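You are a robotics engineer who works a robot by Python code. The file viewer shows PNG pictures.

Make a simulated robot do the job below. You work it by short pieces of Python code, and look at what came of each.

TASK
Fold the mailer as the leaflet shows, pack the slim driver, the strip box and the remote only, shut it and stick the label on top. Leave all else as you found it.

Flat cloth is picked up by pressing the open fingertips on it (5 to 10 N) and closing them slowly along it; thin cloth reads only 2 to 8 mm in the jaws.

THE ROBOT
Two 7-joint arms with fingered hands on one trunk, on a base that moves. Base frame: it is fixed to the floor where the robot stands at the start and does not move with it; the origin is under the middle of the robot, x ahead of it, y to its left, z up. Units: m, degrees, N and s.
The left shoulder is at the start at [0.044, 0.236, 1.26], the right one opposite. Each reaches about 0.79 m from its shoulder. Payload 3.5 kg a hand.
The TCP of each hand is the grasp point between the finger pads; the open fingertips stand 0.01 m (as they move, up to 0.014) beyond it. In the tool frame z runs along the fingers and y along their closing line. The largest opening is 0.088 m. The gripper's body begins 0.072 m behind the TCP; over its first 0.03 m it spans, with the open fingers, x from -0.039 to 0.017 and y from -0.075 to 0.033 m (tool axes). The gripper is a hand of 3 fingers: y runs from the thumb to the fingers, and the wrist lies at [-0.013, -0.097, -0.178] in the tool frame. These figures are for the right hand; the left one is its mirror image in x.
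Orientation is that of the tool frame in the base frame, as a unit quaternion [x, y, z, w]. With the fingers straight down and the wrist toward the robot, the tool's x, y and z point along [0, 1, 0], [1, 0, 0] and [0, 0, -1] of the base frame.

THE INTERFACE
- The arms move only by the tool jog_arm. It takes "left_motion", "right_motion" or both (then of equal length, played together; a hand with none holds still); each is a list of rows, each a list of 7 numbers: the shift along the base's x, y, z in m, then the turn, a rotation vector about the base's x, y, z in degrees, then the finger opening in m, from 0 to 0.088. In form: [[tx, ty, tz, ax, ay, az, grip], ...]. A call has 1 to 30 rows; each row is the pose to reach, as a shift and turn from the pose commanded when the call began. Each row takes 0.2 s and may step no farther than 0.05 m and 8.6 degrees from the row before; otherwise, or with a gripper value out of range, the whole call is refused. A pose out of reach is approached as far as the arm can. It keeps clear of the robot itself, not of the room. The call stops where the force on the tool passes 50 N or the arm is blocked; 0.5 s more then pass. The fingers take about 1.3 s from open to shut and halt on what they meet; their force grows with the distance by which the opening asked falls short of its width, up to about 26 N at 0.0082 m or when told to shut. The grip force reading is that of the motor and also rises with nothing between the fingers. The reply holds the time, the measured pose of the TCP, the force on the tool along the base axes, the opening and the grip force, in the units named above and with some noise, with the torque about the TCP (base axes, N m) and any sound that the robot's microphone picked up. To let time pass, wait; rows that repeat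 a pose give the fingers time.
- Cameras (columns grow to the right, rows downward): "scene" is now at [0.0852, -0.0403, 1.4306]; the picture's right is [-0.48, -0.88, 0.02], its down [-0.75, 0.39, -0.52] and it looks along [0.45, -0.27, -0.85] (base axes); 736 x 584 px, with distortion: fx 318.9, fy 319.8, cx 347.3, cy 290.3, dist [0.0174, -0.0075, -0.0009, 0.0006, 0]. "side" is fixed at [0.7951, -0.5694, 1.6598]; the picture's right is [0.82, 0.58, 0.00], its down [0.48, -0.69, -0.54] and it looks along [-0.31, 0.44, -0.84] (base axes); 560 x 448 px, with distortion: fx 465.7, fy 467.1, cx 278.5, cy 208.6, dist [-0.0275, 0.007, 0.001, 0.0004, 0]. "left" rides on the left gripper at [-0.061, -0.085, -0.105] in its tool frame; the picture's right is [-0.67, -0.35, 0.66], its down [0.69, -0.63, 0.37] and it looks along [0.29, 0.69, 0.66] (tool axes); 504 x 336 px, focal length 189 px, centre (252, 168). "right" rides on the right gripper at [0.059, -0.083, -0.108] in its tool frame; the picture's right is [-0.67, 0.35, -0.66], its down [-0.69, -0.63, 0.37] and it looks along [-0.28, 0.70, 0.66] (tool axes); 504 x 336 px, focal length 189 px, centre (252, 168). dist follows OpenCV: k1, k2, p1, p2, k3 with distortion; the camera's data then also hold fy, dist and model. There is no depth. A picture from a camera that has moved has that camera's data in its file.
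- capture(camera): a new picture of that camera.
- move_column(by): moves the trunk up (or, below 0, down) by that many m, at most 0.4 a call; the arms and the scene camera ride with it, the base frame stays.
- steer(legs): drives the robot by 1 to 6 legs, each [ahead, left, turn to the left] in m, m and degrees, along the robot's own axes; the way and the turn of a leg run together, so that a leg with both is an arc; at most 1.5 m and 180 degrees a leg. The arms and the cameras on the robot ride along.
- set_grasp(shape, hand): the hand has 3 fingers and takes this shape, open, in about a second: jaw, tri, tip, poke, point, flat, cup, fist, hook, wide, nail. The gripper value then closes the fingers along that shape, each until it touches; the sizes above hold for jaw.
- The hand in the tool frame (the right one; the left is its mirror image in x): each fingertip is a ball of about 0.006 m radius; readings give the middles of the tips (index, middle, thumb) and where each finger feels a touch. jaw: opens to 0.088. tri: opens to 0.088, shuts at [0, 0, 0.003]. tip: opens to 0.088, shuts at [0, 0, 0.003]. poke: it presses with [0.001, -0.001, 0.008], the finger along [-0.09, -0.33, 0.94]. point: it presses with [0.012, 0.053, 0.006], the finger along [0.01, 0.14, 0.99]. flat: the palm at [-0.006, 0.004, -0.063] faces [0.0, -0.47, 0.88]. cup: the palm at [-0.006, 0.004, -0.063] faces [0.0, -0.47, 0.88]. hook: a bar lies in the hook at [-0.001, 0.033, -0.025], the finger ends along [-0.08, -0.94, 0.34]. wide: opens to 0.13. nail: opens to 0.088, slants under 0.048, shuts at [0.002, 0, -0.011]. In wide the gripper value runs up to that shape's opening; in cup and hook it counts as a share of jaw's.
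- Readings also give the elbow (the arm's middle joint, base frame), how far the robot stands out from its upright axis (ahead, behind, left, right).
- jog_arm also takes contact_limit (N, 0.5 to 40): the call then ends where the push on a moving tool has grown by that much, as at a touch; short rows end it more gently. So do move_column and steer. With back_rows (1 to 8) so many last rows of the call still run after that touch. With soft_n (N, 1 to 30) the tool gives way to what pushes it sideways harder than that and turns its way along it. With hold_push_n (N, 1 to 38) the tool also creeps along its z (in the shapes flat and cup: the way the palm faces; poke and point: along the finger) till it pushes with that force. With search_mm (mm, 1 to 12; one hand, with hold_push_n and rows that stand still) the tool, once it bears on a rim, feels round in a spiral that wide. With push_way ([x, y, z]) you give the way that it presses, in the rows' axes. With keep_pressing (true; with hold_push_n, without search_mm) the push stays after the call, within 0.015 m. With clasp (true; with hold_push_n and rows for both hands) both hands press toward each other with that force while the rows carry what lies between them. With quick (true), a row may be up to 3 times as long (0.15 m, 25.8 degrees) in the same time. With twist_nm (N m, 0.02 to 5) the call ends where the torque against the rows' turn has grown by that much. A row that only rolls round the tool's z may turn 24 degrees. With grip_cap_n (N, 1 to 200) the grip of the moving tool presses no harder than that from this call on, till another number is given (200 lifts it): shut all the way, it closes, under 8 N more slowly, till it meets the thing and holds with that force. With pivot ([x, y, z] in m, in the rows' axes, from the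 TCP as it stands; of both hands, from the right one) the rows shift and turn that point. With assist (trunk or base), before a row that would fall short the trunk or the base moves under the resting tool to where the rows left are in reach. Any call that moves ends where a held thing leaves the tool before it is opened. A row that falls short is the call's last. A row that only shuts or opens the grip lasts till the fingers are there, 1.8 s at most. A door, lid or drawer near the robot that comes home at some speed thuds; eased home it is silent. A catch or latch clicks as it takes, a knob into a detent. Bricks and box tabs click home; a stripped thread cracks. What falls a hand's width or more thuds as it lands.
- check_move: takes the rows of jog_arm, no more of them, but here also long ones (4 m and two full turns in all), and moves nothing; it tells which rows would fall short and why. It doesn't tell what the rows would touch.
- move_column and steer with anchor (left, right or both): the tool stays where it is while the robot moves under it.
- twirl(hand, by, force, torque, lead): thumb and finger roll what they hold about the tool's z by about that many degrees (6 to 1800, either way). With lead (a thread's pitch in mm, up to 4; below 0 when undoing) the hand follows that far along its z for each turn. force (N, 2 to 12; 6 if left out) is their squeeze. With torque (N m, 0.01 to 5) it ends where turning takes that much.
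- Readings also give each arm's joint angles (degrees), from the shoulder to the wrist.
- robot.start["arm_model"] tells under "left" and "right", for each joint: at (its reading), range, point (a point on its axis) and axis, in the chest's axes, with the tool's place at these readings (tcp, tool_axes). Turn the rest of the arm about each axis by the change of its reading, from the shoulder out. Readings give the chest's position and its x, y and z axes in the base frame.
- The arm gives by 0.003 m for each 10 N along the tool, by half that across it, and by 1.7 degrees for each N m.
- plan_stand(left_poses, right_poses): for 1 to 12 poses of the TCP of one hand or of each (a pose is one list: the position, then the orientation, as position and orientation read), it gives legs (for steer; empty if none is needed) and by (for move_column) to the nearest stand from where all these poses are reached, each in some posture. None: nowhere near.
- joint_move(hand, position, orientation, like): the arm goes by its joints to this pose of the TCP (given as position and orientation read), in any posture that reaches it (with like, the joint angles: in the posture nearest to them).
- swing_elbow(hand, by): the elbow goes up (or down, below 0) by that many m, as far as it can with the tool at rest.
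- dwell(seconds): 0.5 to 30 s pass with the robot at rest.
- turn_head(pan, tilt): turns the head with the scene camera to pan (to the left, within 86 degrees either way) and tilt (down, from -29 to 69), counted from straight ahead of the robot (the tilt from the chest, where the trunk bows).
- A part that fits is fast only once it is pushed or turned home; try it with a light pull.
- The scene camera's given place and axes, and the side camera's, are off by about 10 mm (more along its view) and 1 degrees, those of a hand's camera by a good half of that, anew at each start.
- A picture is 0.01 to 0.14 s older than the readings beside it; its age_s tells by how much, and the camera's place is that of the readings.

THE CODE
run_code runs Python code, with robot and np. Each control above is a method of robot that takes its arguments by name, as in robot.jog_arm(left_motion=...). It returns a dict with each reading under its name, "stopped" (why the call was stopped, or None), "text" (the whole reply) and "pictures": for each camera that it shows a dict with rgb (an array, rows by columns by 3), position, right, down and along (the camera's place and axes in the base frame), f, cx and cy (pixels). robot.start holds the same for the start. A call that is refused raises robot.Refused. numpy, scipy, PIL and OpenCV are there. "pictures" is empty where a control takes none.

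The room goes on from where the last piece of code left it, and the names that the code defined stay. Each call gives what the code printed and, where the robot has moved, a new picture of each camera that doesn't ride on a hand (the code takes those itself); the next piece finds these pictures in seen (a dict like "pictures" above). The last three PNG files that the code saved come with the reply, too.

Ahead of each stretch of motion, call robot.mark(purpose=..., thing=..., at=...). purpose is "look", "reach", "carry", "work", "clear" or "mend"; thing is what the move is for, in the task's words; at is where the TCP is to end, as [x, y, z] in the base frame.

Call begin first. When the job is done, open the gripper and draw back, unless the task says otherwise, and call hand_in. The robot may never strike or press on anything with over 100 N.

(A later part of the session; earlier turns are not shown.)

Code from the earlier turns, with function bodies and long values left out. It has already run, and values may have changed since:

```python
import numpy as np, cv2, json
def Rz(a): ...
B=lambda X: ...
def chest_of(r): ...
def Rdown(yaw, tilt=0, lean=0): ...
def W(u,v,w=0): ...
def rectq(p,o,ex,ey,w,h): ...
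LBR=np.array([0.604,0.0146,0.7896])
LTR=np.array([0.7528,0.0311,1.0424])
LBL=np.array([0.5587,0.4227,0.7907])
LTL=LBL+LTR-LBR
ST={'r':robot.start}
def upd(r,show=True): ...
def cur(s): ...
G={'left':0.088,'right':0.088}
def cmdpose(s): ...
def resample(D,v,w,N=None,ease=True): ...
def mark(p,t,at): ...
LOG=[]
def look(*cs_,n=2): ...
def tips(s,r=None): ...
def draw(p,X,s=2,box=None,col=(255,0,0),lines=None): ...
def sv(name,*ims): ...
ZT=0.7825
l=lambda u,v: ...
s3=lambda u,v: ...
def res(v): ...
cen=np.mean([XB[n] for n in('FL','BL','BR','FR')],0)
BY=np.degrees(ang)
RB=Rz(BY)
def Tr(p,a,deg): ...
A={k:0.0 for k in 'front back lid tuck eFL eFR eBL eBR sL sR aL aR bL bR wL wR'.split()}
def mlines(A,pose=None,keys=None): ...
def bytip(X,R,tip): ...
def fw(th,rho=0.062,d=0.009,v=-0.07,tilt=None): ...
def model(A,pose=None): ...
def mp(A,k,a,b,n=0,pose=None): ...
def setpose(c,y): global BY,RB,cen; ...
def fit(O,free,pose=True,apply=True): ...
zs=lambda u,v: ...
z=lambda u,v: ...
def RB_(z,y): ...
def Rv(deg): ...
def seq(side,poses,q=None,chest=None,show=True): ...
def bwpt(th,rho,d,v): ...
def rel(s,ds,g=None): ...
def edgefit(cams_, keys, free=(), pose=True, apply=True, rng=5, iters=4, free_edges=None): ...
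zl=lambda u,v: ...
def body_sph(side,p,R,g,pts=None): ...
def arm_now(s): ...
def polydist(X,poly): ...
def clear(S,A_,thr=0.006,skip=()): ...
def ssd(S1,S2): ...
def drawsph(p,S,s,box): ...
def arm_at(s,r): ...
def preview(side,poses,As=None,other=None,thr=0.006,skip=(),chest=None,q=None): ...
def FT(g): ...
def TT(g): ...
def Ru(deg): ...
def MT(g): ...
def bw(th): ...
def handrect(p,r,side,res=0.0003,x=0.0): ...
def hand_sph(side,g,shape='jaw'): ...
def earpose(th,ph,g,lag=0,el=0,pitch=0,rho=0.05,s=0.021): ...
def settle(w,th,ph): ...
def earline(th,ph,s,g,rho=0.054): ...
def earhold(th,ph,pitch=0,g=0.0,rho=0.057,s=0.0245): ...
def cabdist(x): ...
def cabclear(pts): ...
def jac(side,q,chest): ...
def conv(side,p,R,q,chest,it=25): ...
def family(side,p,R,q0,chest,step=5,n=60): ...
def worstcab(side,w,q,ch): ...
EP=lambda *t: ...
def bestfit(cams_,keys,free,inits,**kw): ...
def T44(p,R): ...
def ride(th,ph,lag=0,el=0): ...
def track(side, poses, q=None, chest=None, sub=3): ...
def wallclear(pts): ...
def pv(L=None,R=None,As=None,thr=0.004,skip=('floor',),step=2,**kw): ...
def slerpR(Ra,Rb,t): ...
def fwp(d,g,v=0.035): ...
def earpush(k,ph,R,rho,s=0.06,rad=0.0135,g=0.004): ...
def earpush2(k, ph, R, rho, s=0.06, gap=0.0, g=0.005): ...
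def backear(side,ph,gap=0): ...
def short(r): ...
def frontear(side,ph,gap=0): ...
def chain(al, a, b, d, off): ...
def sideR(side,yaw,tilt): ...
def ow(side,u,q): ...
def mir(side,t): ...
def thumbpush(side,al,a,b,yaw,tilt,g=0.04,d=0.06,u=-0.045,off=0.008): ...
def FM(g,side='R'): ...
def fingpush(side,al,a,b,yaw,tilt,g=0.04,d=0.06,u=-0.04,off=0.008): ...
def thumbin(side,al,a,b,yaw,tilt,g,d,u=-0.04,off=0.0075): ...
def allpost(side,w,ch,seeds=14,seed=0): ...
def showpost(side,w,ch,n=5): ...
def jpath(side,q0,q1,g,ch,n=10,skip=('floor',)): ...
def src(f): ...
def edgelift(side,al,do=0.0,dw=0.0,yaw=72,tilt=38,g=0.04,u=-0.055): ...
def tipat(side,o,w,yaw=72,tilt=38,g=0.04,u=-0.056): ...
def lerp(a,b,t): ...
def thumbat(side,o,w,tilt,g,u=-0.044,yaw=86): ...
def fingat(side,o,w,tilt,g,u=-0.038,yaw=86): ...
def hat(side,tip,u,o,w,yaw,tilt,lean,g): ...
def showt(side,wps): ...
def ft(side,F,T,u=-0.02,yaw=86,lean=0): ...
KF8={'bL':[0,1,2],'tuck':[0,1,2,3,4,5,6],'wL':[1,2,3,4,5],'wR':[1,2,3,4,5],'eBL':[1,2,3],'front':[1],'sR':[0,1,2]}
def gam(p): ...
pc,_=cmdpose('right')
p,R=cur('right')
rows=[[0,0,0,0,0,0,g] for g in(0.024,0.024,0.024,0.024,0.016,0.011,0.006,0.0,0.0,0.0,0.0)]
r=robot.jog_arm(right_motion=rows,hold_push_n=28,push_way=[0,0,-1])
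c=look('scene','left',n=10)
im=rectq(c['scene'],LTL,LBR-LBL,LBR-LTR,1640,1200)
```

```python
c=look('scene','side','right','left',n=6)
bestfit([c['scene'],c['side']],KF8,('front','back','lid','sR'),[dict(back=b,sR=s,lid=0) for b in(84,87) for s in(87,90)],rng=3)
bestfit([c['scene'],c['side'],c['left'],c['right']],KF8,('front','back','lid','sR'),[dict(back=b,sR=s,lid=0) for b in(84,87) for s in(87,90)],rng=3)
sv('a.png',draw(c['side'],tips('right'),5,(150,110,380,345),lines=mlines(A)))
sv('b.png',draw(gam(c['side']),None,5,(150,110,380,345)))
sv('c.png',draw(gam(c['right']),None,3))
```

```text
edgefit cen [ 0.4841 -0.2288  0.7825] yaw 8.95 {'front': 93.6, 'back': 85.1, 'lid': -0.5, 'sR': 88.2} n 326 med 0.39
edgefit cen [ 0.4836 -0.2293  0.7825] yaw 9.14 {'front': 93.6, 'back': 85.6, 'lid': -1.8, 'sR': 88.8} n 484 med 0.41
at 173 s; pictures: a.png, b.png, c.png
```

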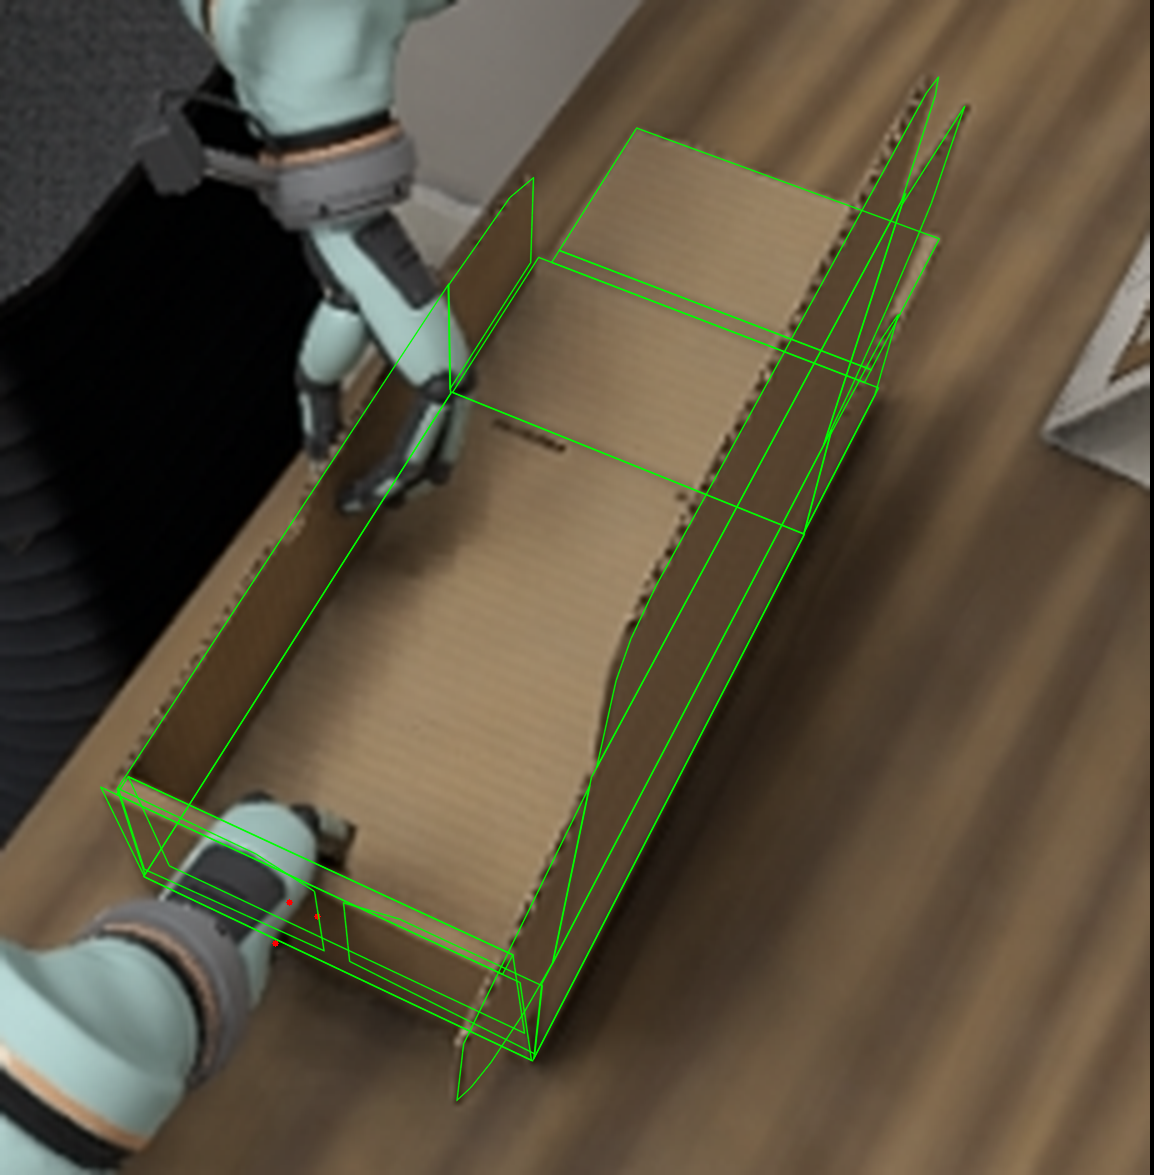

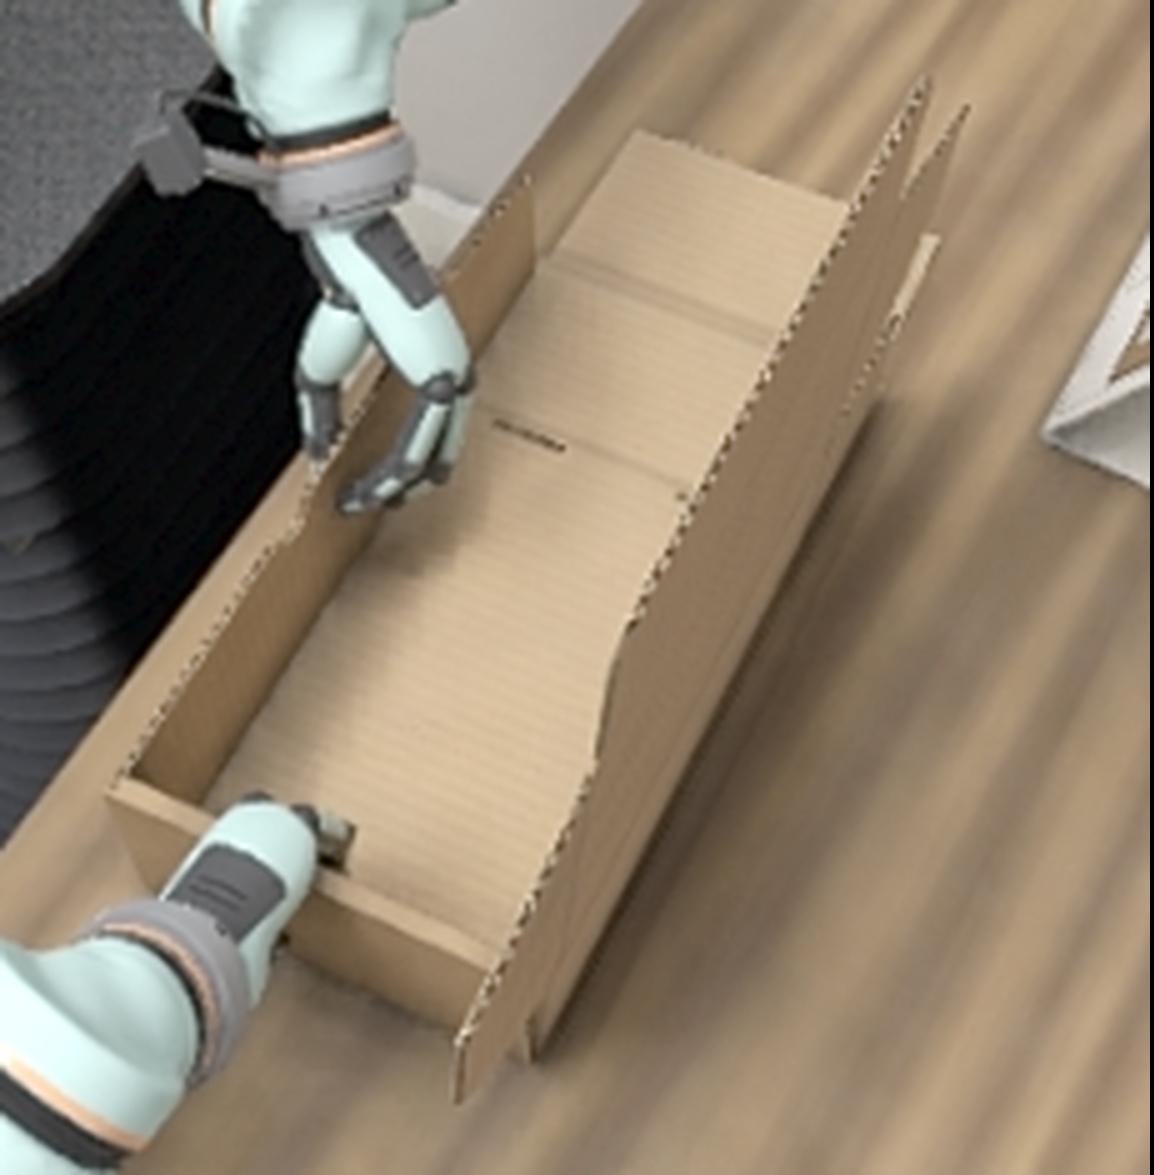

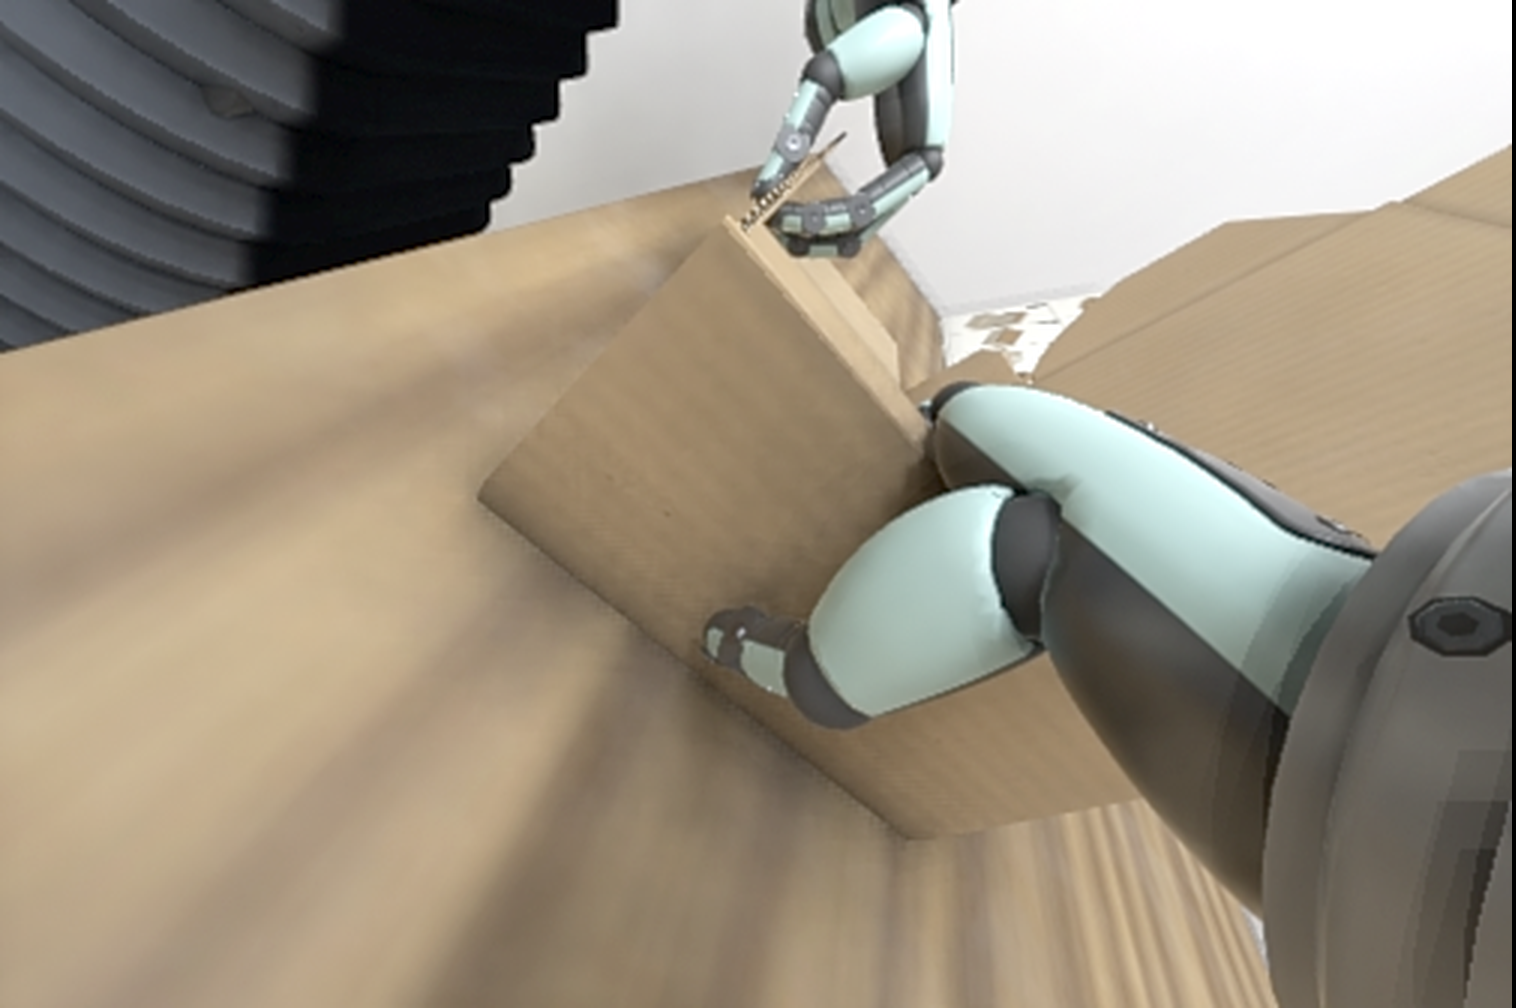

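```python
p,R=cur('right')
rows=rel('right',[(0,0,0.003)],g=0.014)+rel('right',[(0,-0.0005,0.007),(0,-0.001,0.011),(0,-0.001,0.014),(0,-0.001,0.014)],g=0.03)
lrows=rel('left',[(-0.001,0,0),(-0.002,0,0),(-0.003,0,0),(-0.0035,0,0),(-0.0035,0,0)])
mark('clear','right roll flap of the mailer',p+np.array([0,0,0.006]))
r=robot.jog_arm(right_motion=rows,left_motion=lrows); G['right']=0.03; upd(r); short(r)
print([k for k in r if 'sound' in k or 'hear' in k])
c=look('scene','side','right','left',n=6)
print(B(tips('right')))
sv('a.png',draw(gam(c['left']),None,14,(455,85,504,135)),draw(gam(c['left']),None,10,(295,75,385,155)))
```

```text
t 174.7 stopped: None
  l p [ 0.3903 -0.2104  0.84  ] box [-0.0891  0.0335  0.0575] F [0.1, -0.2, 0.4] M [-0.03, -0.1, 0.01] w 0.0044 gf 26.4 
     q [45.4, 19.3, -64.6, 124.0, 46.2, -102.1, 137.6] el [0.2664, 0.1597, 0.9053]
  r p [ 0.4862 -0.3648  0.8121] box [-0.0189 -0.1342  0.0296] F [0.7, -0.4, 0.3] M [-0.04, 0.01, -0.02] w 0.0282 gf 0.1 
     q [48.7, 81.7, -66.1, 102.9, -59.5, 54.2, 77.1] el [0.3056, -0.6377, 1.1035]
  > left_touch: [[-0.0044, 0.004, 0.0024], [0.0117, 0.0054, 0.0047], [-0.0001, -0.0003, -0.0001]]
  > left joints allow a turn about the tool's z of: [320.0, -30.0]
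  > right joints allow a turn about the tool's z of: [30.0, -220.0]
  > stops so far: 1
[]
[[-0.0228 -0.1124  0.0297]
 [-0.0094 -0.1132  0.03  ]
 [-0.0197 -0.1552  0.023 ]]
at 175 s; pictures: scene, side, a.png
```

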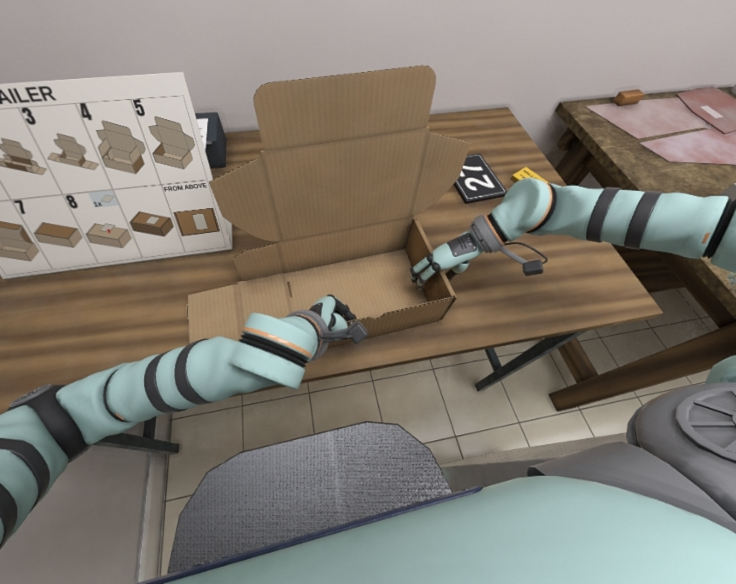

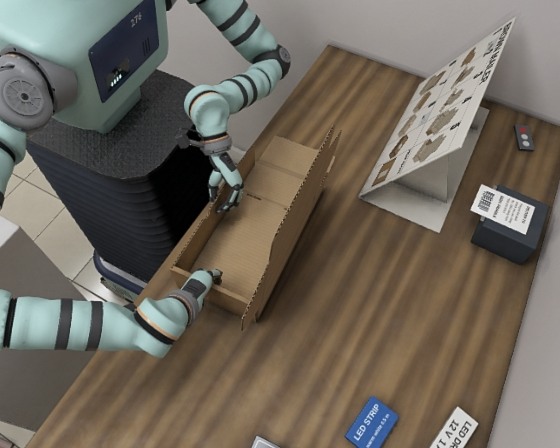

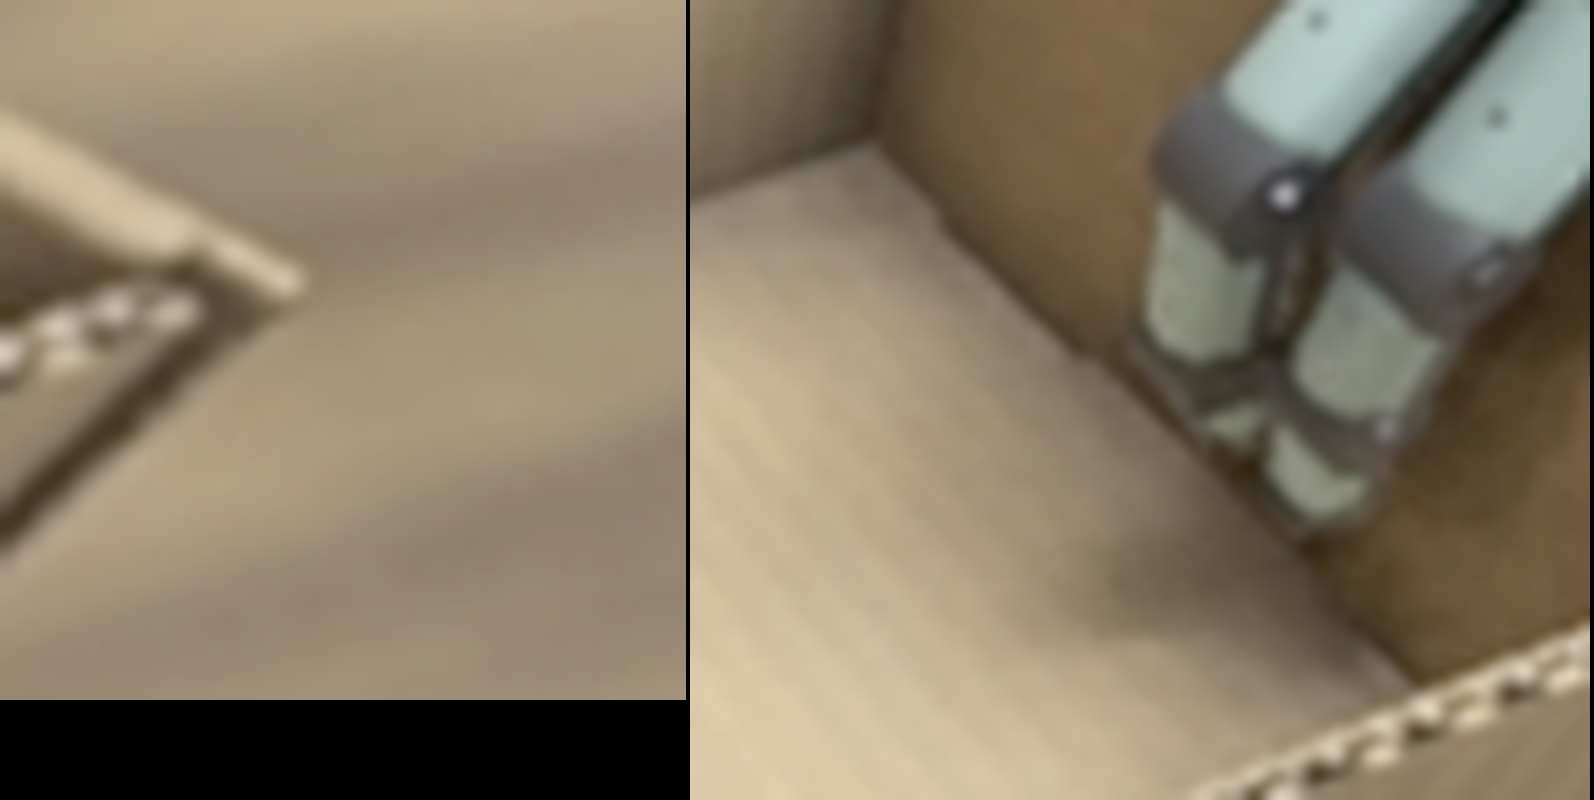

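```python
print([(i,L_[0]['time_s'],list(L_[1])) for i,L_ in enumerate(LOG)][-16:])
pp=[L_ for L_ in LOG if abs(L_[0]['time_s']-150.9)<0.1][0][1]['left']
print(pp.keys())
im=rectq(gam(pp),W(0.09,-0.055,0.0935),RB@np.array([-0.18,0,0]),RB@np.array([0,-0.025,0]),1800,250)
c=look('left','scene',n=10)
im3=rectq(gam(c['left']),W(0.09,-0.125,0.015),RB@np.array([-0.18,0,0]),np.array([0,0,-0.025]),1800,250)
im4=rectq(gam(c['scene']),W(0.09,-0.125,0.015),RB@np.array([-0.18,0,0]),np.array([0,0,-0.025]),1800,250)
sv('a.png',np.concatenate([im,im3,im4],0))
```

```text
[(43, 148.4, ['scene', 'side', 'right', 'left']), (44, 150.9, ['scene', 'side', 'right', 'left']), (45, 153.8, ['scene', 'side', 'right', 'left']), (46, 157.5, ['scene', 'side', 'right', 'left']), (47, 157.5, ['scene', 'side', 'right', 'left']), (48, 159.6, ['scene', 'side', 'right', 'left']), (49, 161.1, ['scene', 'side', 'right', 'left']), (50, 161.1, ['scene', 'side', 'right', 'left']), (51, 164.5, ['scene', 'side', 'right', 'left']), (52, 164.5, ['scene', 'side', 'right', 'left']), (53, 167.2, ['scene', 'side', 'right', 'left']), (54, 170.1, ['scene', 'side', 'right', 'left']), (55, 173.2, ['scene', 'side', 'right', 'left']), (56, 173.2, ['scene', 'left']), (57, 173.2, ['scene', 'side', 'right', 'left']), (58, 174.7, ['scene', 'side', 'right', 'left'])]
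dict_keys(['position', 'right', 'down', 'along', 'f', 'cx', 'cy', 'age_s', 'rgb'])
at 175 s; pictures: a.png
```

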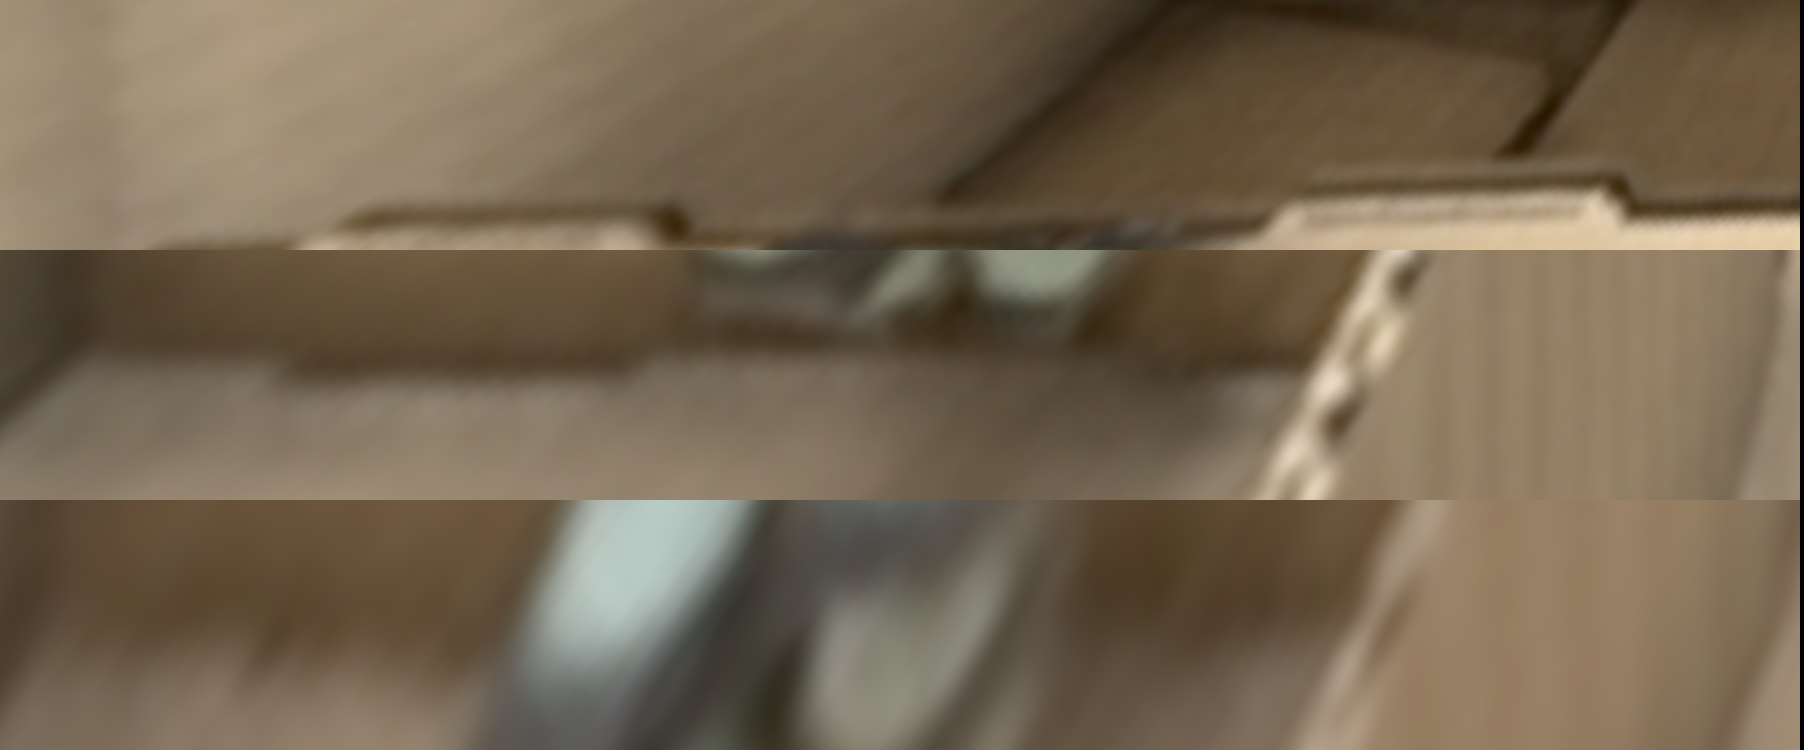

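```python
c=look('scene','side',n=3)
A['lid']=0
bestfit([c['scene'],c['side']],KF8,('front','back','sR'),[dict(back=85,sR=88,lid=0)],rng=3)
A.update(aR=88,bR=92,eFR=90,eBR=90)
ch=chest_of(ST['r'])
RPr=Rdown(BY+3,-12,35)
def fwr(d,g,v=-0.04): return (W(-0.0865,v,0.06)-RPr[:,2]*d,RPr,g)
showpost('right',fwr(0.06,0.035),ch)
p,R=cur('right'); upR=(p+np.array([0,0,0.085]),R,0.035)
for mid in [(W(-0.05,-0.125,0.14),Rdown(BY+55,22,20),0.035),(W(-0.05,-0.125,0.14),Rdown(BY+45,28,20),0.035),(W(-0.05,-0.125,0.14),Rdown(BY+50,15,35),0.035)]:
    print('--'); _=pv(R=[upR,mid,fwr(0.07,0.035),fwr(0,0.035)],step=3,skip=('floor','front'))
```

```text
edgefit cen [ 0.4816 -0.2293  0.7825] yaw 9.61 {'front': 93.9, 'back': 84.7, 'sR': 87.7} n 335 med 0.31
   q6 -1 [([7, 81, -15, 139, 83, -54, 78], 1.08), ([37, 98, -53, 140, 70, -32, 86], 1.17), ([75, 100, -96, 141, 58, -24, 95], 1.2), ([114, 95, -141, 140, 31, -16, 119], 1.24)]
   q6 1 [([8, 82, -16, 139, -125, 52, -129], 1.08), ([60, 100, -80, 141, -131, 26, -102], 1.19), ([-62, 125, 40, 134, -144, 13, -74], 1.24)]
--
2 | r [ 53  91 -62 110 -55  59  84] el[ 0.29 -0.65  1.15]  cab 0.139 {} 
5 | r [ 43  98 -58 116 -31  47  88] el[ 0.26 -0.66  1.17]  cab 0.142 {} 
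8 | r [ 41 103 -61 125 -23  28 109] el[ 0.24 -0.67  1.19]  cab 0.146 {} 
11 | r [  87  104 -110  134  -57   10  172] el[ 0.25 -0.66  1.22]  cab 0.160 {} 
14 | r [ 118   92 -147  140   18  -15  132] el[ 0.3  -0.62  1.25]  cab 0.175 {} 
16 | r [  93   85 -127  140    7  -28  148] el[ 0.34 -0.61  1.2 ]  cab 0.151 {} 
--
2 | r [ 53  91 -62 110 -55  58  83] el[ 0.29 -0.65  1.15]  cab 0.139 {} 
5 | r [ 40  99 -56 117 -27  42  81] el[ 0.25 -0.66  1.17]  cab 0.141 {} 
8 | r [ 27 105 -52 125   6  28  73] el[ 0.23 -0.67  1.19]  cab 0.144 {} 
11 | r [ 50 106 -74 135 -21   7 131] el[ 0.23 -0.66  1.21]  cab 0.150 {} 
14 | r [ 120   97 -147  139   31  -11  111] el[ 0.28 -0.64  1.24]  cab 0.176 {} 
17 | r [  87   86 -120  140   13  -29  140] el[ 0.33 -0.62  1.19]  cab 0.149 {} 
--
2 | r [ 54  90 -62 110 -57  60  84] el[ 0.3  -0.65  1.15]  cab 0.139 {} 
5 | r [ 50  93 -62 110 -44  58  94] el[ 0.28 -0.65  1.16]  cab 0.139 {} 
8 | r [ 46  97 -62 113 -30  51 106] el[ 0.26 -0.66  1.17]  cab 0.142 {} 
11 | r [ 50 102 -69 127 -38  25 144] el[ 0.25 -0.66  1.19]  cab 0.147 {} 
14 | r [ 117   95 -147  134  -35   -1  172] el[ 0.29 -0.63  1.24] MISS0.016 cab 0.176 {} 
17 | r [  94   84 -128  140    5  -28  150] el[ 0.34 -0.61  1.2 ]  cab 0.152 {}
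at 175 s; pictures: none, as the robot has not moved
```

```python
ims=[]
for cam in('scene','side'):
    im=rectq(gam(c[cam]),np.array([0.45,0.3,ZT-0.002]),np.array([0,-0.7,0]),np.array([-0.2,0,0]),1400,400)
    im=np.ascontiguousarray(im)
    for x in(0.30,0.32,0.34,0.36): cv2.line(im,(0,int((0.45-x)*2000)),(1400,int((0.45-x)*2000)),(0,255,0),1)
    for y in(0.2,0.1,0,-0.1,-0.2,-0.3): cv2.line(im,(int((0.3-y)*2000),0),(int((0.3-y)*2000),400),(255,0,0),1)
    ims.append(im)
sv('a.png',np.concatenate(ims,0))
```

```text
at 175 s; pictures: a.png
```

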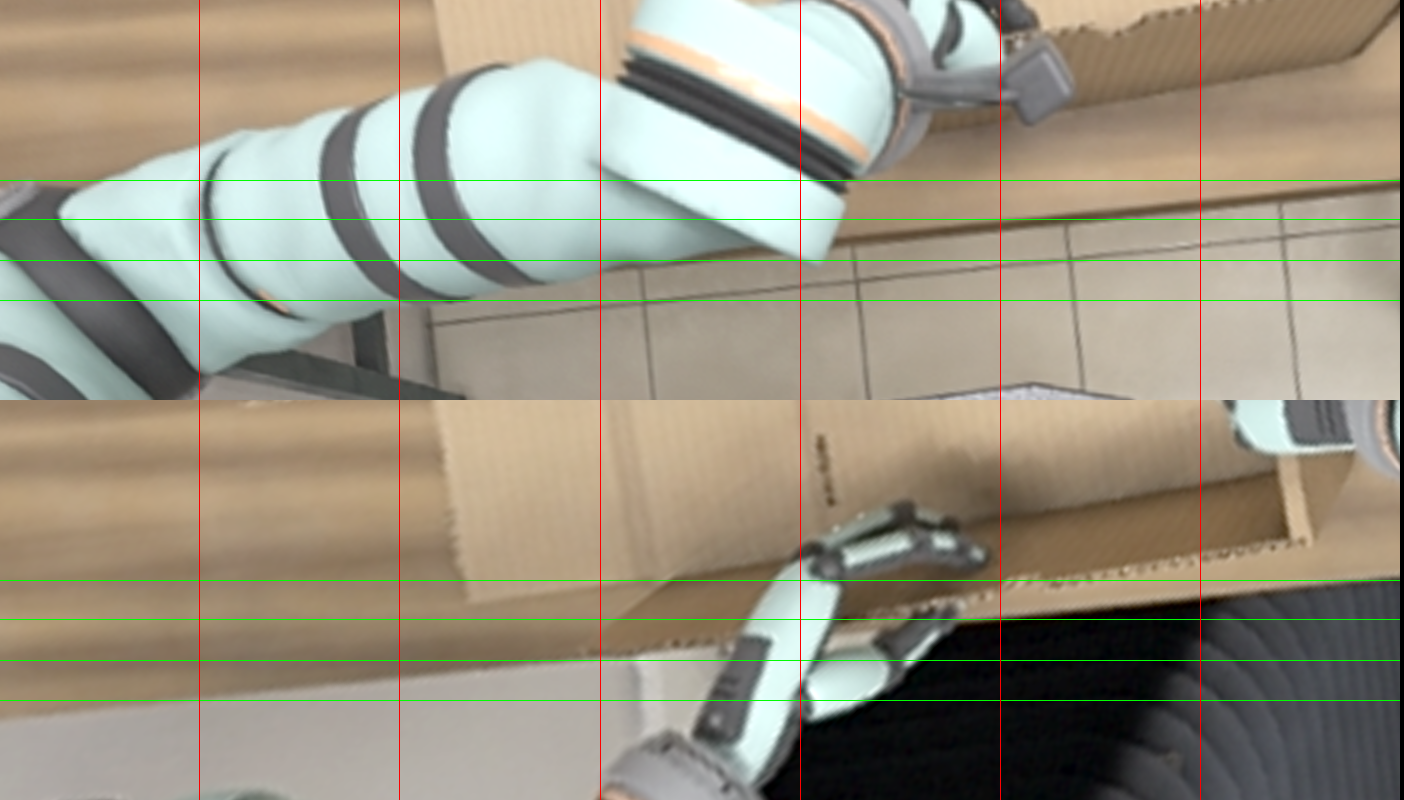

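```python
xedge=lambda y:0.3215-0.098*y
cen0,BY0=cen.copy(),BY
piv=W(-0.088,-0.132); dY=18.0-BY0
def swing(t,w): Rr=Rz(dY*t); return (piv+Rr@(w[0]-piv),Rr@w[1],w[2])
Lc=(cur('left')[0],cur('left')[1],0.0)
p,R=cur('right'); upR=(p+np.array([0,0,0.085]),R,0.03)
setpose(piv+Rz(dY)@(cen0-piv),18.0); print(cen, W(-0.0805,0.3125), xedge(0.052), W(-0.088,0.132),xedge(-0.123))
Rh=Rdown(BY+72,0,0)
def holdR(w,g=0.005): return (W(0.015,-0.045,w),Rh,g)
_=pv(R=[upR,holdR(0.105,0.012),holdR(0.012)],step=3,skip=('floor',))
Ls=swing(1,Lc); Lo=(Ls[0],Ls[1],0.025); Lup_=(Ls[0]-Ls[1][:,2]*0.06,Ls[1],0.025)
b0=backear('L',0,0.006); pre=(b0[0]-b0[1][:,2]*0.06+RB@np.array([0.004,0.0,0]),b0[1],0.005)
print(B(b0[0]),B(pre[0]))
mid=(W(-0.03,0.22,0.135),slerpR(Ls[1],b0[1],0.6),0.008)
_=pv(L=[Ls,Lo,Lup_,mid,(pre[0]+RB@np.array([-0.02,0.02,0.01]),b0[1],0.005),pre,b0],step=2,skip=('floor',))
setpose(cen0,BY0)
```

```text
[ 0.4598 -0.2214  0.7825] [0.2866 0.0509 0.7825] 0.316404 [ 0.3353 -0.1231  0.7825] 0.333554
2 | r [ 55  89 -63 110 -59  59  85] el[ 0.3  -0.65  1.15]  cab 0.139 {} 
5 | r [ 70  75 -73 118 -90  49 133] el[ 0.37 -0.6   1.14]  cab 0.142 {} 
8 | r [ 63  68 -78 110 -94  41 130] el[ 0.37 -0.59  1.09]  cab 0.124 {} 
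[0.1197 0.1965 0.0422] [0.1446 0.2286 0.0884]
1 | l [  40   13  -67  126   42 -115  149] el[0.24 0.13 0.88]  wall 0.22 {'front:idxT': 0, 'front:midT': -1} 
3 | l [  39   14  -64  130   46 -121  150] el[0.24 0.14 0.88]  wall 0.22 {} 
5 | l [  37   23  -52  142   60 -126  147] el[0.23 0.19 0.89]  wall 0.17 {} 
7 | l [   8  -23  -12  144   67 -158   96] el[ 0.11 -0.03  0.86] MISS0.012 wall 0.34 {} 
9 | l [  16  -23    8  141   81 -164   92] el[ 0.14 -0.02  0.86] MISS0.010 wall 0.29 {} 
11 | l [  29  -12   18  124   87 -160   91] el[0.2  0.04 0.86]  wall 0.25 {} 
13 | l [  36  -10   21  107   69 -139   70] el[0.24 0.05 0.88]  wall 0.25 {} 
15 | l [  28  -13   14  107   58 -125   62] el[0.2  0.03 0.86]  wall 0.29 {}
at 175 s; pictures: none, as the robot has not moved
```

```python
setpose(piv+Rz(dY)@(cen0-piv),18.0)
KP={'swing':Ls,'b0':backear('L',0),'b60':backear('L',60),'b125':backear('L',125),'f0':frontear('L',0),'f60':frontear('L',60),'f132':frontear('L',132),
'under':tipat('L',0.31,-0.008,u=-0.073),'r45':thumbpush('L',47,10,9,77,30,d=0.066),'r89':thumbpush('L',88,12,12,84,15,d=0.05),'roll':thumbpush('L',88,42,50,88,12,d=0.05,u=-0.03),'press':(W(-0.016,0.1305,0.03),Rdown(BY-90,10,0),0.01)}
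for k,w in KP.items(): print(k); showpost('left',w,ch)
setpose(cen0,BY0)
```

```text
swing
   q6 -1 [([16, -1, -54, 125, 26, -112, 118], 0.84), ([40, 14, -68, 126, 42, -115, 150], 0.88), ([121, 6, -121, 126, 49, -74, -139], 1.23)]
   q6 1 [([13, -3, -53, 125, 131, 111, -138], 0.83), ([27, 7, -60, 126, 137, 115, -123], 0.85), ([52, 18, -75, 126, 153, 113, -92], 0.92)]
b0
   q6 -1 [([25, -2, 4, 109, 64, -120, 70], 0.85), ([43, 50, -45, 110, 74, -68, 93], 0.98), ([97, 58, -117, 110, 45, -20, 134], 1.18), ([114, 45, -142, 109, -21, -16, -148], 1.24)]
   q6 1 [([26, -8, 9, 109, 157, 123, 162], 0.85), ([45, 51, -48, 110, -142, 65, -122], 0.99), ([88, 61, -105, 110, -136, 27, -75], 1.15), ([115, 44, -144, 109, 146, 17, 30], 1.24)]
b60
   q6 -1 [([14, 4, -18, 124, 48, -111, 79], 0.83), ([28, 33, -38, 124, 55, -95, 104], 0.89), ([77, 55, -94, 126, 44, -63, 143], 1.1)]
   q6 1 [([15, 6, -19, 124, 158, 110, -170], 0.84), ([10, -14, -8, 123, 145, 114, 167], 0.84)]
b125
   q6 -1 [([15, 1, -33, 121, 25, -103, 85], 0.83), ([34, 23, -50, 122, 38, -104, 116], 0.88), ([73, 39, -89, 123, 46, -90, 155], 1.04), ([122, 15, -137, 122, 36, -63, -153], 1.24)]
   q6 1 [([17, 3, -34, 121, 142, 104, -157], 0.84), ([26, 15, -43, 122, 148, 105, -142], 0.85), ([36, 25, -52, 122, 155, 103, -126], 0.89), ([46, 32, -63, 123, 161, 100, -111], 0.93)]
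f0
   q6 -1 [([-2, -6, -52, 142, 30, -155, 92], 0.84), ([-7, -11, -51, 142, 17, -144, 77], 0.85), ([-14, -16, -51, 141, 5, -133, 62], 0.86)]
   q6 1 [([-1, -6, -52, 142, 77, 158, 138], 0.84), ([-16, -17, -51, 141, 88, 131, 144], 0.87), ([151, -7, -128, 142, -151, 50, 2], 1.32)]
f60
   q6 -1 [([15, 2, -35, 136, 61, -157, 112], 0.83), ([32, 24, -48, 137, 78, -149, 139], 0.88), ([93, 42, -103, 138, 70, -90, 162], 1.14)]
   q6 1 [([10, -4, -33, 135, 103, 153, 152], 0.83), ([33, 24, -48, 137, 136, 149, -163], 0.88), ([101, 40, -110, 137, -161, 83, -63], 1.18)]
f132
   q6 -1 [([25, -1, -36, 122, 66, -150, 127], 0.85), ([72, 34, -77, 124, 77, -101, 155], 1.03), ([132, 15, -133, 123, 52, -35, -170], 1.29)]
   q6 1 [([14, -17, -29, 122, 108, 145, 166], 0.85), ([84, 36, -89, 124, -156, 89, -74], 1.09), ([126, 20, -128, 123, -143, 42, -20], 1.27)]
under
   q6 -1 [([-17, -12, 21, 127, 113, -114, -43], 0.85), ([-21, 39, -11, 127, 112, -45, -67], 0.92), ([3, 74, -51, 128, -147, -15, -170], 1.03), ([63, 76, -125, 128, -86, -52, 157], 1.1)]
   q6 1 [([-17, -13, 22, 127, -144, 115, 61], 0.85), ([-17, 53, -21, 127, -72, 28, 86], 0.96), ([7, 76, -56, 128, 37, 17, -9], 1.04)]
r45
   q6 -1 []
   q6 1 []
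r89
   q6 -1 [([27, 0, -23, 133, 82, -125, 27], 0.85), ([51, 38, -48, 135, 73, -77, 38], 0.97), ([98, 53, -96, 136, 41, -36, 74], 1.19), ([131, 39, -131, 135, -17, -33, 148], 1.32)]
   q6 1 [([22, -13, -18, 133, 157, 139, 98], 0.85), ([47, 33, -44, 135, -153, 83, 169], 0.95), ([90, 53, -87, 136, -152, 41, -137], 1.15), ([135, 36, -134, 135, 139, 36, -40], 1.33)]
roll
   q6 -1 [([29, 0, -28, 120, 74, -112, 15], 0.86), ([70, 39, -71, 122, 66, -54, 38], 1.04), ([116, 35, -119, 122, 2, -23, 116], 1.25), ([130, 25, -133, 121, -28, -30, 162], 1.3)]
   q6 1 [([21, -19, -19, 120, 157, 129, 93], 0.86), ([76, 41, -77, 122, -142, 49, -164], 1.07), ([104, 40, -106, 122, -160, 26, -115], 1.19), ([133, 22, -136, 121, 131, 33, -26], 1.3)]
press
   q6 -1 [([15, 1, -18, 119, 77, -113, -7], 0.83), ([60, 50, -75, 121, 66, -42, 18], 1.02), ([101, 43, -123, 121, -13, -19, 109], 1.18)]
   q6 1 [([11, -18, -7, 119, 159, 131, 72], 0.85), ([43, 43, -56, 121, -139, 59, 157], 0.95), ([86, 50, -105, 121, -157, 21, -137], 1.12)]
at 175 s; pictures: none, as the robot has not moved
```

```python
def chain_rows(start,wps,v=0.04,w=8.0):
    D=[start]
    for b in wps:
        a=D[-1]
        for t in np.linspace(0,1,21)[1:]: D.append(lerp(a,b,t))
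    return resample(D,v,w,None,False)
def movedchest(ahead,left,turn=0,ch=None):
    ch=ch or chest_of(ST['r']); x,y,h=ST['r']['robot x, y, heading']; o=np.array([x,y,0]); d=Rz(h)@np.array([ahead,left,0]); Rr=Rz(turn)
    return (o+d+Rr@(ch[0]-o),Rr@ch[1]),(lambda w:(o+d+Rr@(w[0]-o),Rr@w[1],w[2]))
def simpath(side,start,q,wps,chx,step=3,skip=('floor',),thr=0.004,As=None,other=None,v=0.04):
    rows=chain_rows(start,wps,v); tr=track(side,rows,q,chx); n=len(rows)
    for i in list(range(step-1,n-1,step))+[n-1]:
        qq,pts,e=tr[i]; w=rows[i]; S=body_sph(side,w[0],w[1],w[2],pts)
        print(i,qq.round().astype(int),'el',pts[3].round(2),'MISS%.3f'%e if e>0.002 else '','cab %.3f'%cabclear(pts) if side=='right' else 'wall %.2f'%wallclear(pts),clear(S,{**A,**(As or {})},thr,skip),ssd(S,other) if other is not None and ssd(S,other)[2]<30 else '')
    return rows[-1],tr[-1][0],body_sph(side,*rows[-1],tr[-1][1])
setpose(piv+Rz(dY)@(cen0-piv),18.0)
Lup_=(Ls[0]+np.array([0,0,0.05]),Ls[1],0.025)
w_,q_,_=simpath('left',Lc,ST['r']['left_joint angles'],[Ls,Lo,Lup_],ch,step=9)
for sh in[(-0.09,0),(-0.1,-0.05)]:
    print('=====',sh); chx,mv=movedchest(*sh)
    b0=backear('L',0,0.006); pre=(b0[0]-b0[1][:,2]*0.05,b0[1],0.005)
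    w1,q1,_=simpath('left',mv(w_),q_,[(W(-0.03,0.2,0.115),slerpR(Ls[1],b0[1],0.6),0.008),(pre[0]+RB@np.array([-0.03,0.03,0.0]),b0[1],0.005),pre,b0],chx,step=4)
    w2,q2,_=simpath('left',w1,q1,[backear('L',p) for p in(20,40,60,80,100,125)],chx,step=5,skip=('floor','eBL'))
    w3,q3,_=simpath('left',w2,q2,[frontear('L',p) for p in(0,30,60,90,132)],chx,step=5,skip=('floor','eBL','eFL'))
    w4,q4,_=simpath('left',w3,q3,[tipat('L',0.33,0.02,u=-0.08),KP['under'],KP['r45'],KP['r89'],KP['roll'],KP['press']],chx,step=4,skip=('floor','eBL','eFL','sL','aL','bL'))
setpose(cen0,BY0)
```

```text
4 [  40    8  -60  130   52 -131  152] el [0.25 0.11 0.88]  wall 0.25 {} 
===== (-0.09, 0)
3 [  38   34  -39  133   68 -106  126] el [0.14 0.23 0.92]  wall 0.12 {} 
7 [ 39  42 -25 109  82 -88  90] el [0.14 0.27 0.95]  wall 0.08 {} 
11 [ 46  31 -27  84  78 -80  73] el [0.18 0.22 0.94]  wall 0.13 {} 
3 [ 41  20 -42 105  41 -92 103] el [0.17 0.16 0.9 ]  wall 0.19 {} 
4 [  23    5  -37  130   68 -164  117] el [0.08 0.09 0.84]  wall 0.25 {} 
8 [  38    3  -29  106   64 -134  115] el [0.16 0.08 0.88]  wall 0.27 {} 
3 [ 25  25 -33 126  50 -96  78] el [0.09 0.2  0.87]  wall 0.14 {} 
7 [ 10  49 -30 131  48 -44  33] el [-0.    0.3   0.92]  wall 0.03 {} 
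11 [ 31  79 -69 121  40  21   1] el [0.04 0.37 1.06]  wall -0.03 {} 
15 [ 51  75 -65 129  58 -10  15] el [0.11 0.36 1.08]  wall -0.01 {} 
19 [ 80  47 -74 114  79 -40  24] el [0.25 0.25 1.1 ]  wall 0.11 {} 
23 [ 71  47 -80 102  92 -33  -8] el [0.23 0.26 1.06]  wall 0.10 {} 
===== (-0.1, -0.05)
3 [  36   35  -39  136   67 -106  127] el [0.13 0.19 0.92]  wall 0.16 {} 
7 [ 34  48 -22 116  84 -87  92] el [0.11 0.24 0.96]  wall 0.10 {} 
11 [ 47  38 -23  80  88 -83  66] el [0.18 0.2  0.97]  wall 0.15 {} 
12 [ 45  35 -24  81  83 -80  66] el [0.17 0.19 0.95]  wall 0.16 {} 
3 [ 38  26 -37 108  44 -89  97] el [0.15 0.14 0.9 ]  wall 0.20 {} 
4 [  31   26  -40  135   79 -151  123] el [0.11 0.15 0.88]  wall 0.20 {} 
8 [  40   16  -31  109   72 -128  116] el [0.16 0.09 0.89]  wall 0.26 {} 
3 [ 22  32 -27 127  56 -91  72] el [0.06 0.18 0.88]  wall 0.16 {} 
7 [  5  53 -21 128  65 -41  16] el [-0.03  0.26  0.94]  wall 0.07 {} 
11 [ -6  51 -10 113 131 -46 -69] el [-0.08  0.25  0.94]  wall 0.07 {} 
15 [ 22  66 -28 125 106 -34 -29] el [0.03 0.3  1.01]  wall 0.04 {} 
19 [ 60  48 -51 115  90 -58  11] el [0.2  0.22 1.03]  wall 0.13 {} 
23 [ 50  47 -53 102  97 -55 -17] el [0.17 0.22 0.99]  wall 0.13 {}
at 175 s; pictures: none, as the robot has not moved
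```

```python
print(robot.start['chest position'],robot.start['chest axes'],robot.start['trunk travel left (down, up)'])
x,y,h=ST['r']['robot x, y, heading']; o=np.array([x,y,0]); c0=chest_of(robot.start); cl=(Rz(-h)@(ch[0]-o),Rz(-h)@ch[1]); print(cl)
def chest_up(dz):
    t=dz/(c0[0][2]-cl[0][2]); p=cl[0]+(c0[0]-cl[0])*t; R=slerpR(cl[1],c0[1],t) if t<=1 else c0[1]
    return (o+Rz(h)@p,Rz(h)@R)
setpose(piv+Rz(dY)@(cen0-piv),18.0)
for dz in(0.11,):
  for ya in(72,58):
    print('=====',dz,ya); chx=chest_up(dz); wz=(w_[0]+np.array([0,0,dz]),w_[1],w_[2])
    q0=track('left',[wz],q_,chx)[0][0]
    w1,q1,_=simpath('left',wz,q0,[(W(-0.03,0.2,0.135),slerpR(Ls[1],b0[1],0.6),0.008),(pre[0]+RB@np.array([-0.03,0.03,0.0]),b0[1],0.005),pre,b0],chx,step=4)
    w2,q2,_=simpath('left',w1,q1,[backear('L',p) for p in(20,40,60,80,100,125)],chx,step=5,skip=('floor','eBL'))
    w3,q3,_=simpath('left',w2,q2,[frontear('L',p) for p in(0,30,60,90,132)],chx,step=5,skip=('floor','eBL','eFL'))
    w4,q4,_=simpath('left',w3,q3,[tipat('L',0.33,0.02,u=-0.08,yaw=ya),tipat('L',0.31,-0.008,u=-0.073,yaw=ya),thumbpush('L',47,10,9,ya+5,30,d=0.066),thumbpush('L',88,12,12,ya+15,15,d=0.05),KP['roll'],KP['press']],chx,step=3,skip=('floor','eBL','eFL','sL','aL','bL'))
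setpose(cen0,BY0)
```

```text
[-0.0133, -0.002, 1.2485] [[0.9988, 0.0001, -0.0488], [0.0, 1.0, 0.0016], [0.0488, -0.0016, 0.9988]] [-0.323, 0.131]
(array([ 0.0207, -0.0002,  1.1373]), array([[ 0.9879, -0.0035,  0.1555],
       [ 0.0037,  0.9999, -0.0008],
       [-0.1555,  0.0014,  0.9878]]))
===== 0.11 72
3 [ 29  42 -54 132  50 -86 125] el [0.17 0.27 1.04]  wall 0.08 {} 
7 [ 32  54 -53 110  64 -54  91] el [0.17 0.32 1.09]  wall 0.03 {} 
11 [ 40  40 -58  84  71 -46  73] el [0.22 0.26 1.07]  wall 0.09 {} 
3 [ 28  23 -59 100  22 -74 109] el [0.18 0.19 0.99]  wall 0.17 {} 
4 [  14   23  -61  125   39 -122  111] el [0.11 0.18 0.97]  wall 0.16 {} 
8 [  25   14  -50  104   48 -104  112] el [0.17 0.14 0.98]  wall 0.21 {} 
2 [ 19  32 -57 117  32 -78  94] el [0.13 0.23 0.99]  wall 0.12 {} 
5 [ 13  48 -61 121  10 -44  79] el [0.08 0.3  1.03]  wall 0.04 {} 
8 [  2  57 -54 116 -18  -6  67] el [0.03 0.32 1.06]  wall 0.01 {} 
11 [ -7  54 -41 104 -34  30  44] el [-0.01  0.31  1.05]  wall 0.02 {} 
14 [ 15  62 -60 118 -31   5  67] el [0.08 0.34 1.09]  wall -0.00 {} 
17 [ 63  57 -96 125  -4 -19  78] el [0.25 0.31 1.19]  wall 0.05 {} 
20 [  83   32 -109  105   14  -18   79] el [0.34 0.18 1.22]  wall 0.19 {} 
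23 [  71   37 -111   97    2   -7   71] el [0.31 0.22 1.17]  wall 0.14 {} 
===== 0.11 58
3 [ 29  42 -54 132  50 -86 125] el [0.17 0.27 1.04]  wall 0.08 {} 
7 [ 32  54 -53 110  64 -54  91] el [0.17 0.32 1.09]  wall 0.03 {} 
11 [ 40  40 -58  84  71 -46  73] el [0.22 0.26 1.07]  wall 0.09 {} 
3 [ 28  23 -59 100  22 -74 109] el [0.18 0.19 0.99]  wall 0.17 {} 
4 [  14   23  -61  125   39 -122  111] el [0.11 0.18 0.97]  wall 0.16 {} 
8 [  25   14  -50  104   48 -104  112] el [0.17 0.14 0.98]  wall 0.21 {} 
2 [ 18  32 -58 118  28 -80  97] el [0.12 0.23 0.99]  wall 0.12 {} 
5 [ 11  49 -62 123  -3 -48  88] el [0.07 0.3  1.03]  wall 0.04 {} 
8 [-11  51 -43 116 -51  -5  87] el [-0.03  0.3   1.05]  wall 0.03 {} 
11 [-16  41 -31 109 -63  17  73] el [-0.05  0.26  1.02]  wall 0.07 {} 
14 [ 30  65 -75 130 -25 -27  89] el [0.13 0.35 1.12]  wall -0.00 {} 
17 [ 67  46 -93 124  21 -43  79] el [0.29 0.26 1.18]  wall 0.10 {} 
20 [  76   34 -106  102   23  -16   63] el [0.33 0.2  1.19]  wall 0.17 {} 
22 [  69   37 -109   97   15   -7   57] el [0.31 0.23 1.16]  wall 0.14 {}
at 175 s; pictures: none, as the robot has not moved
```

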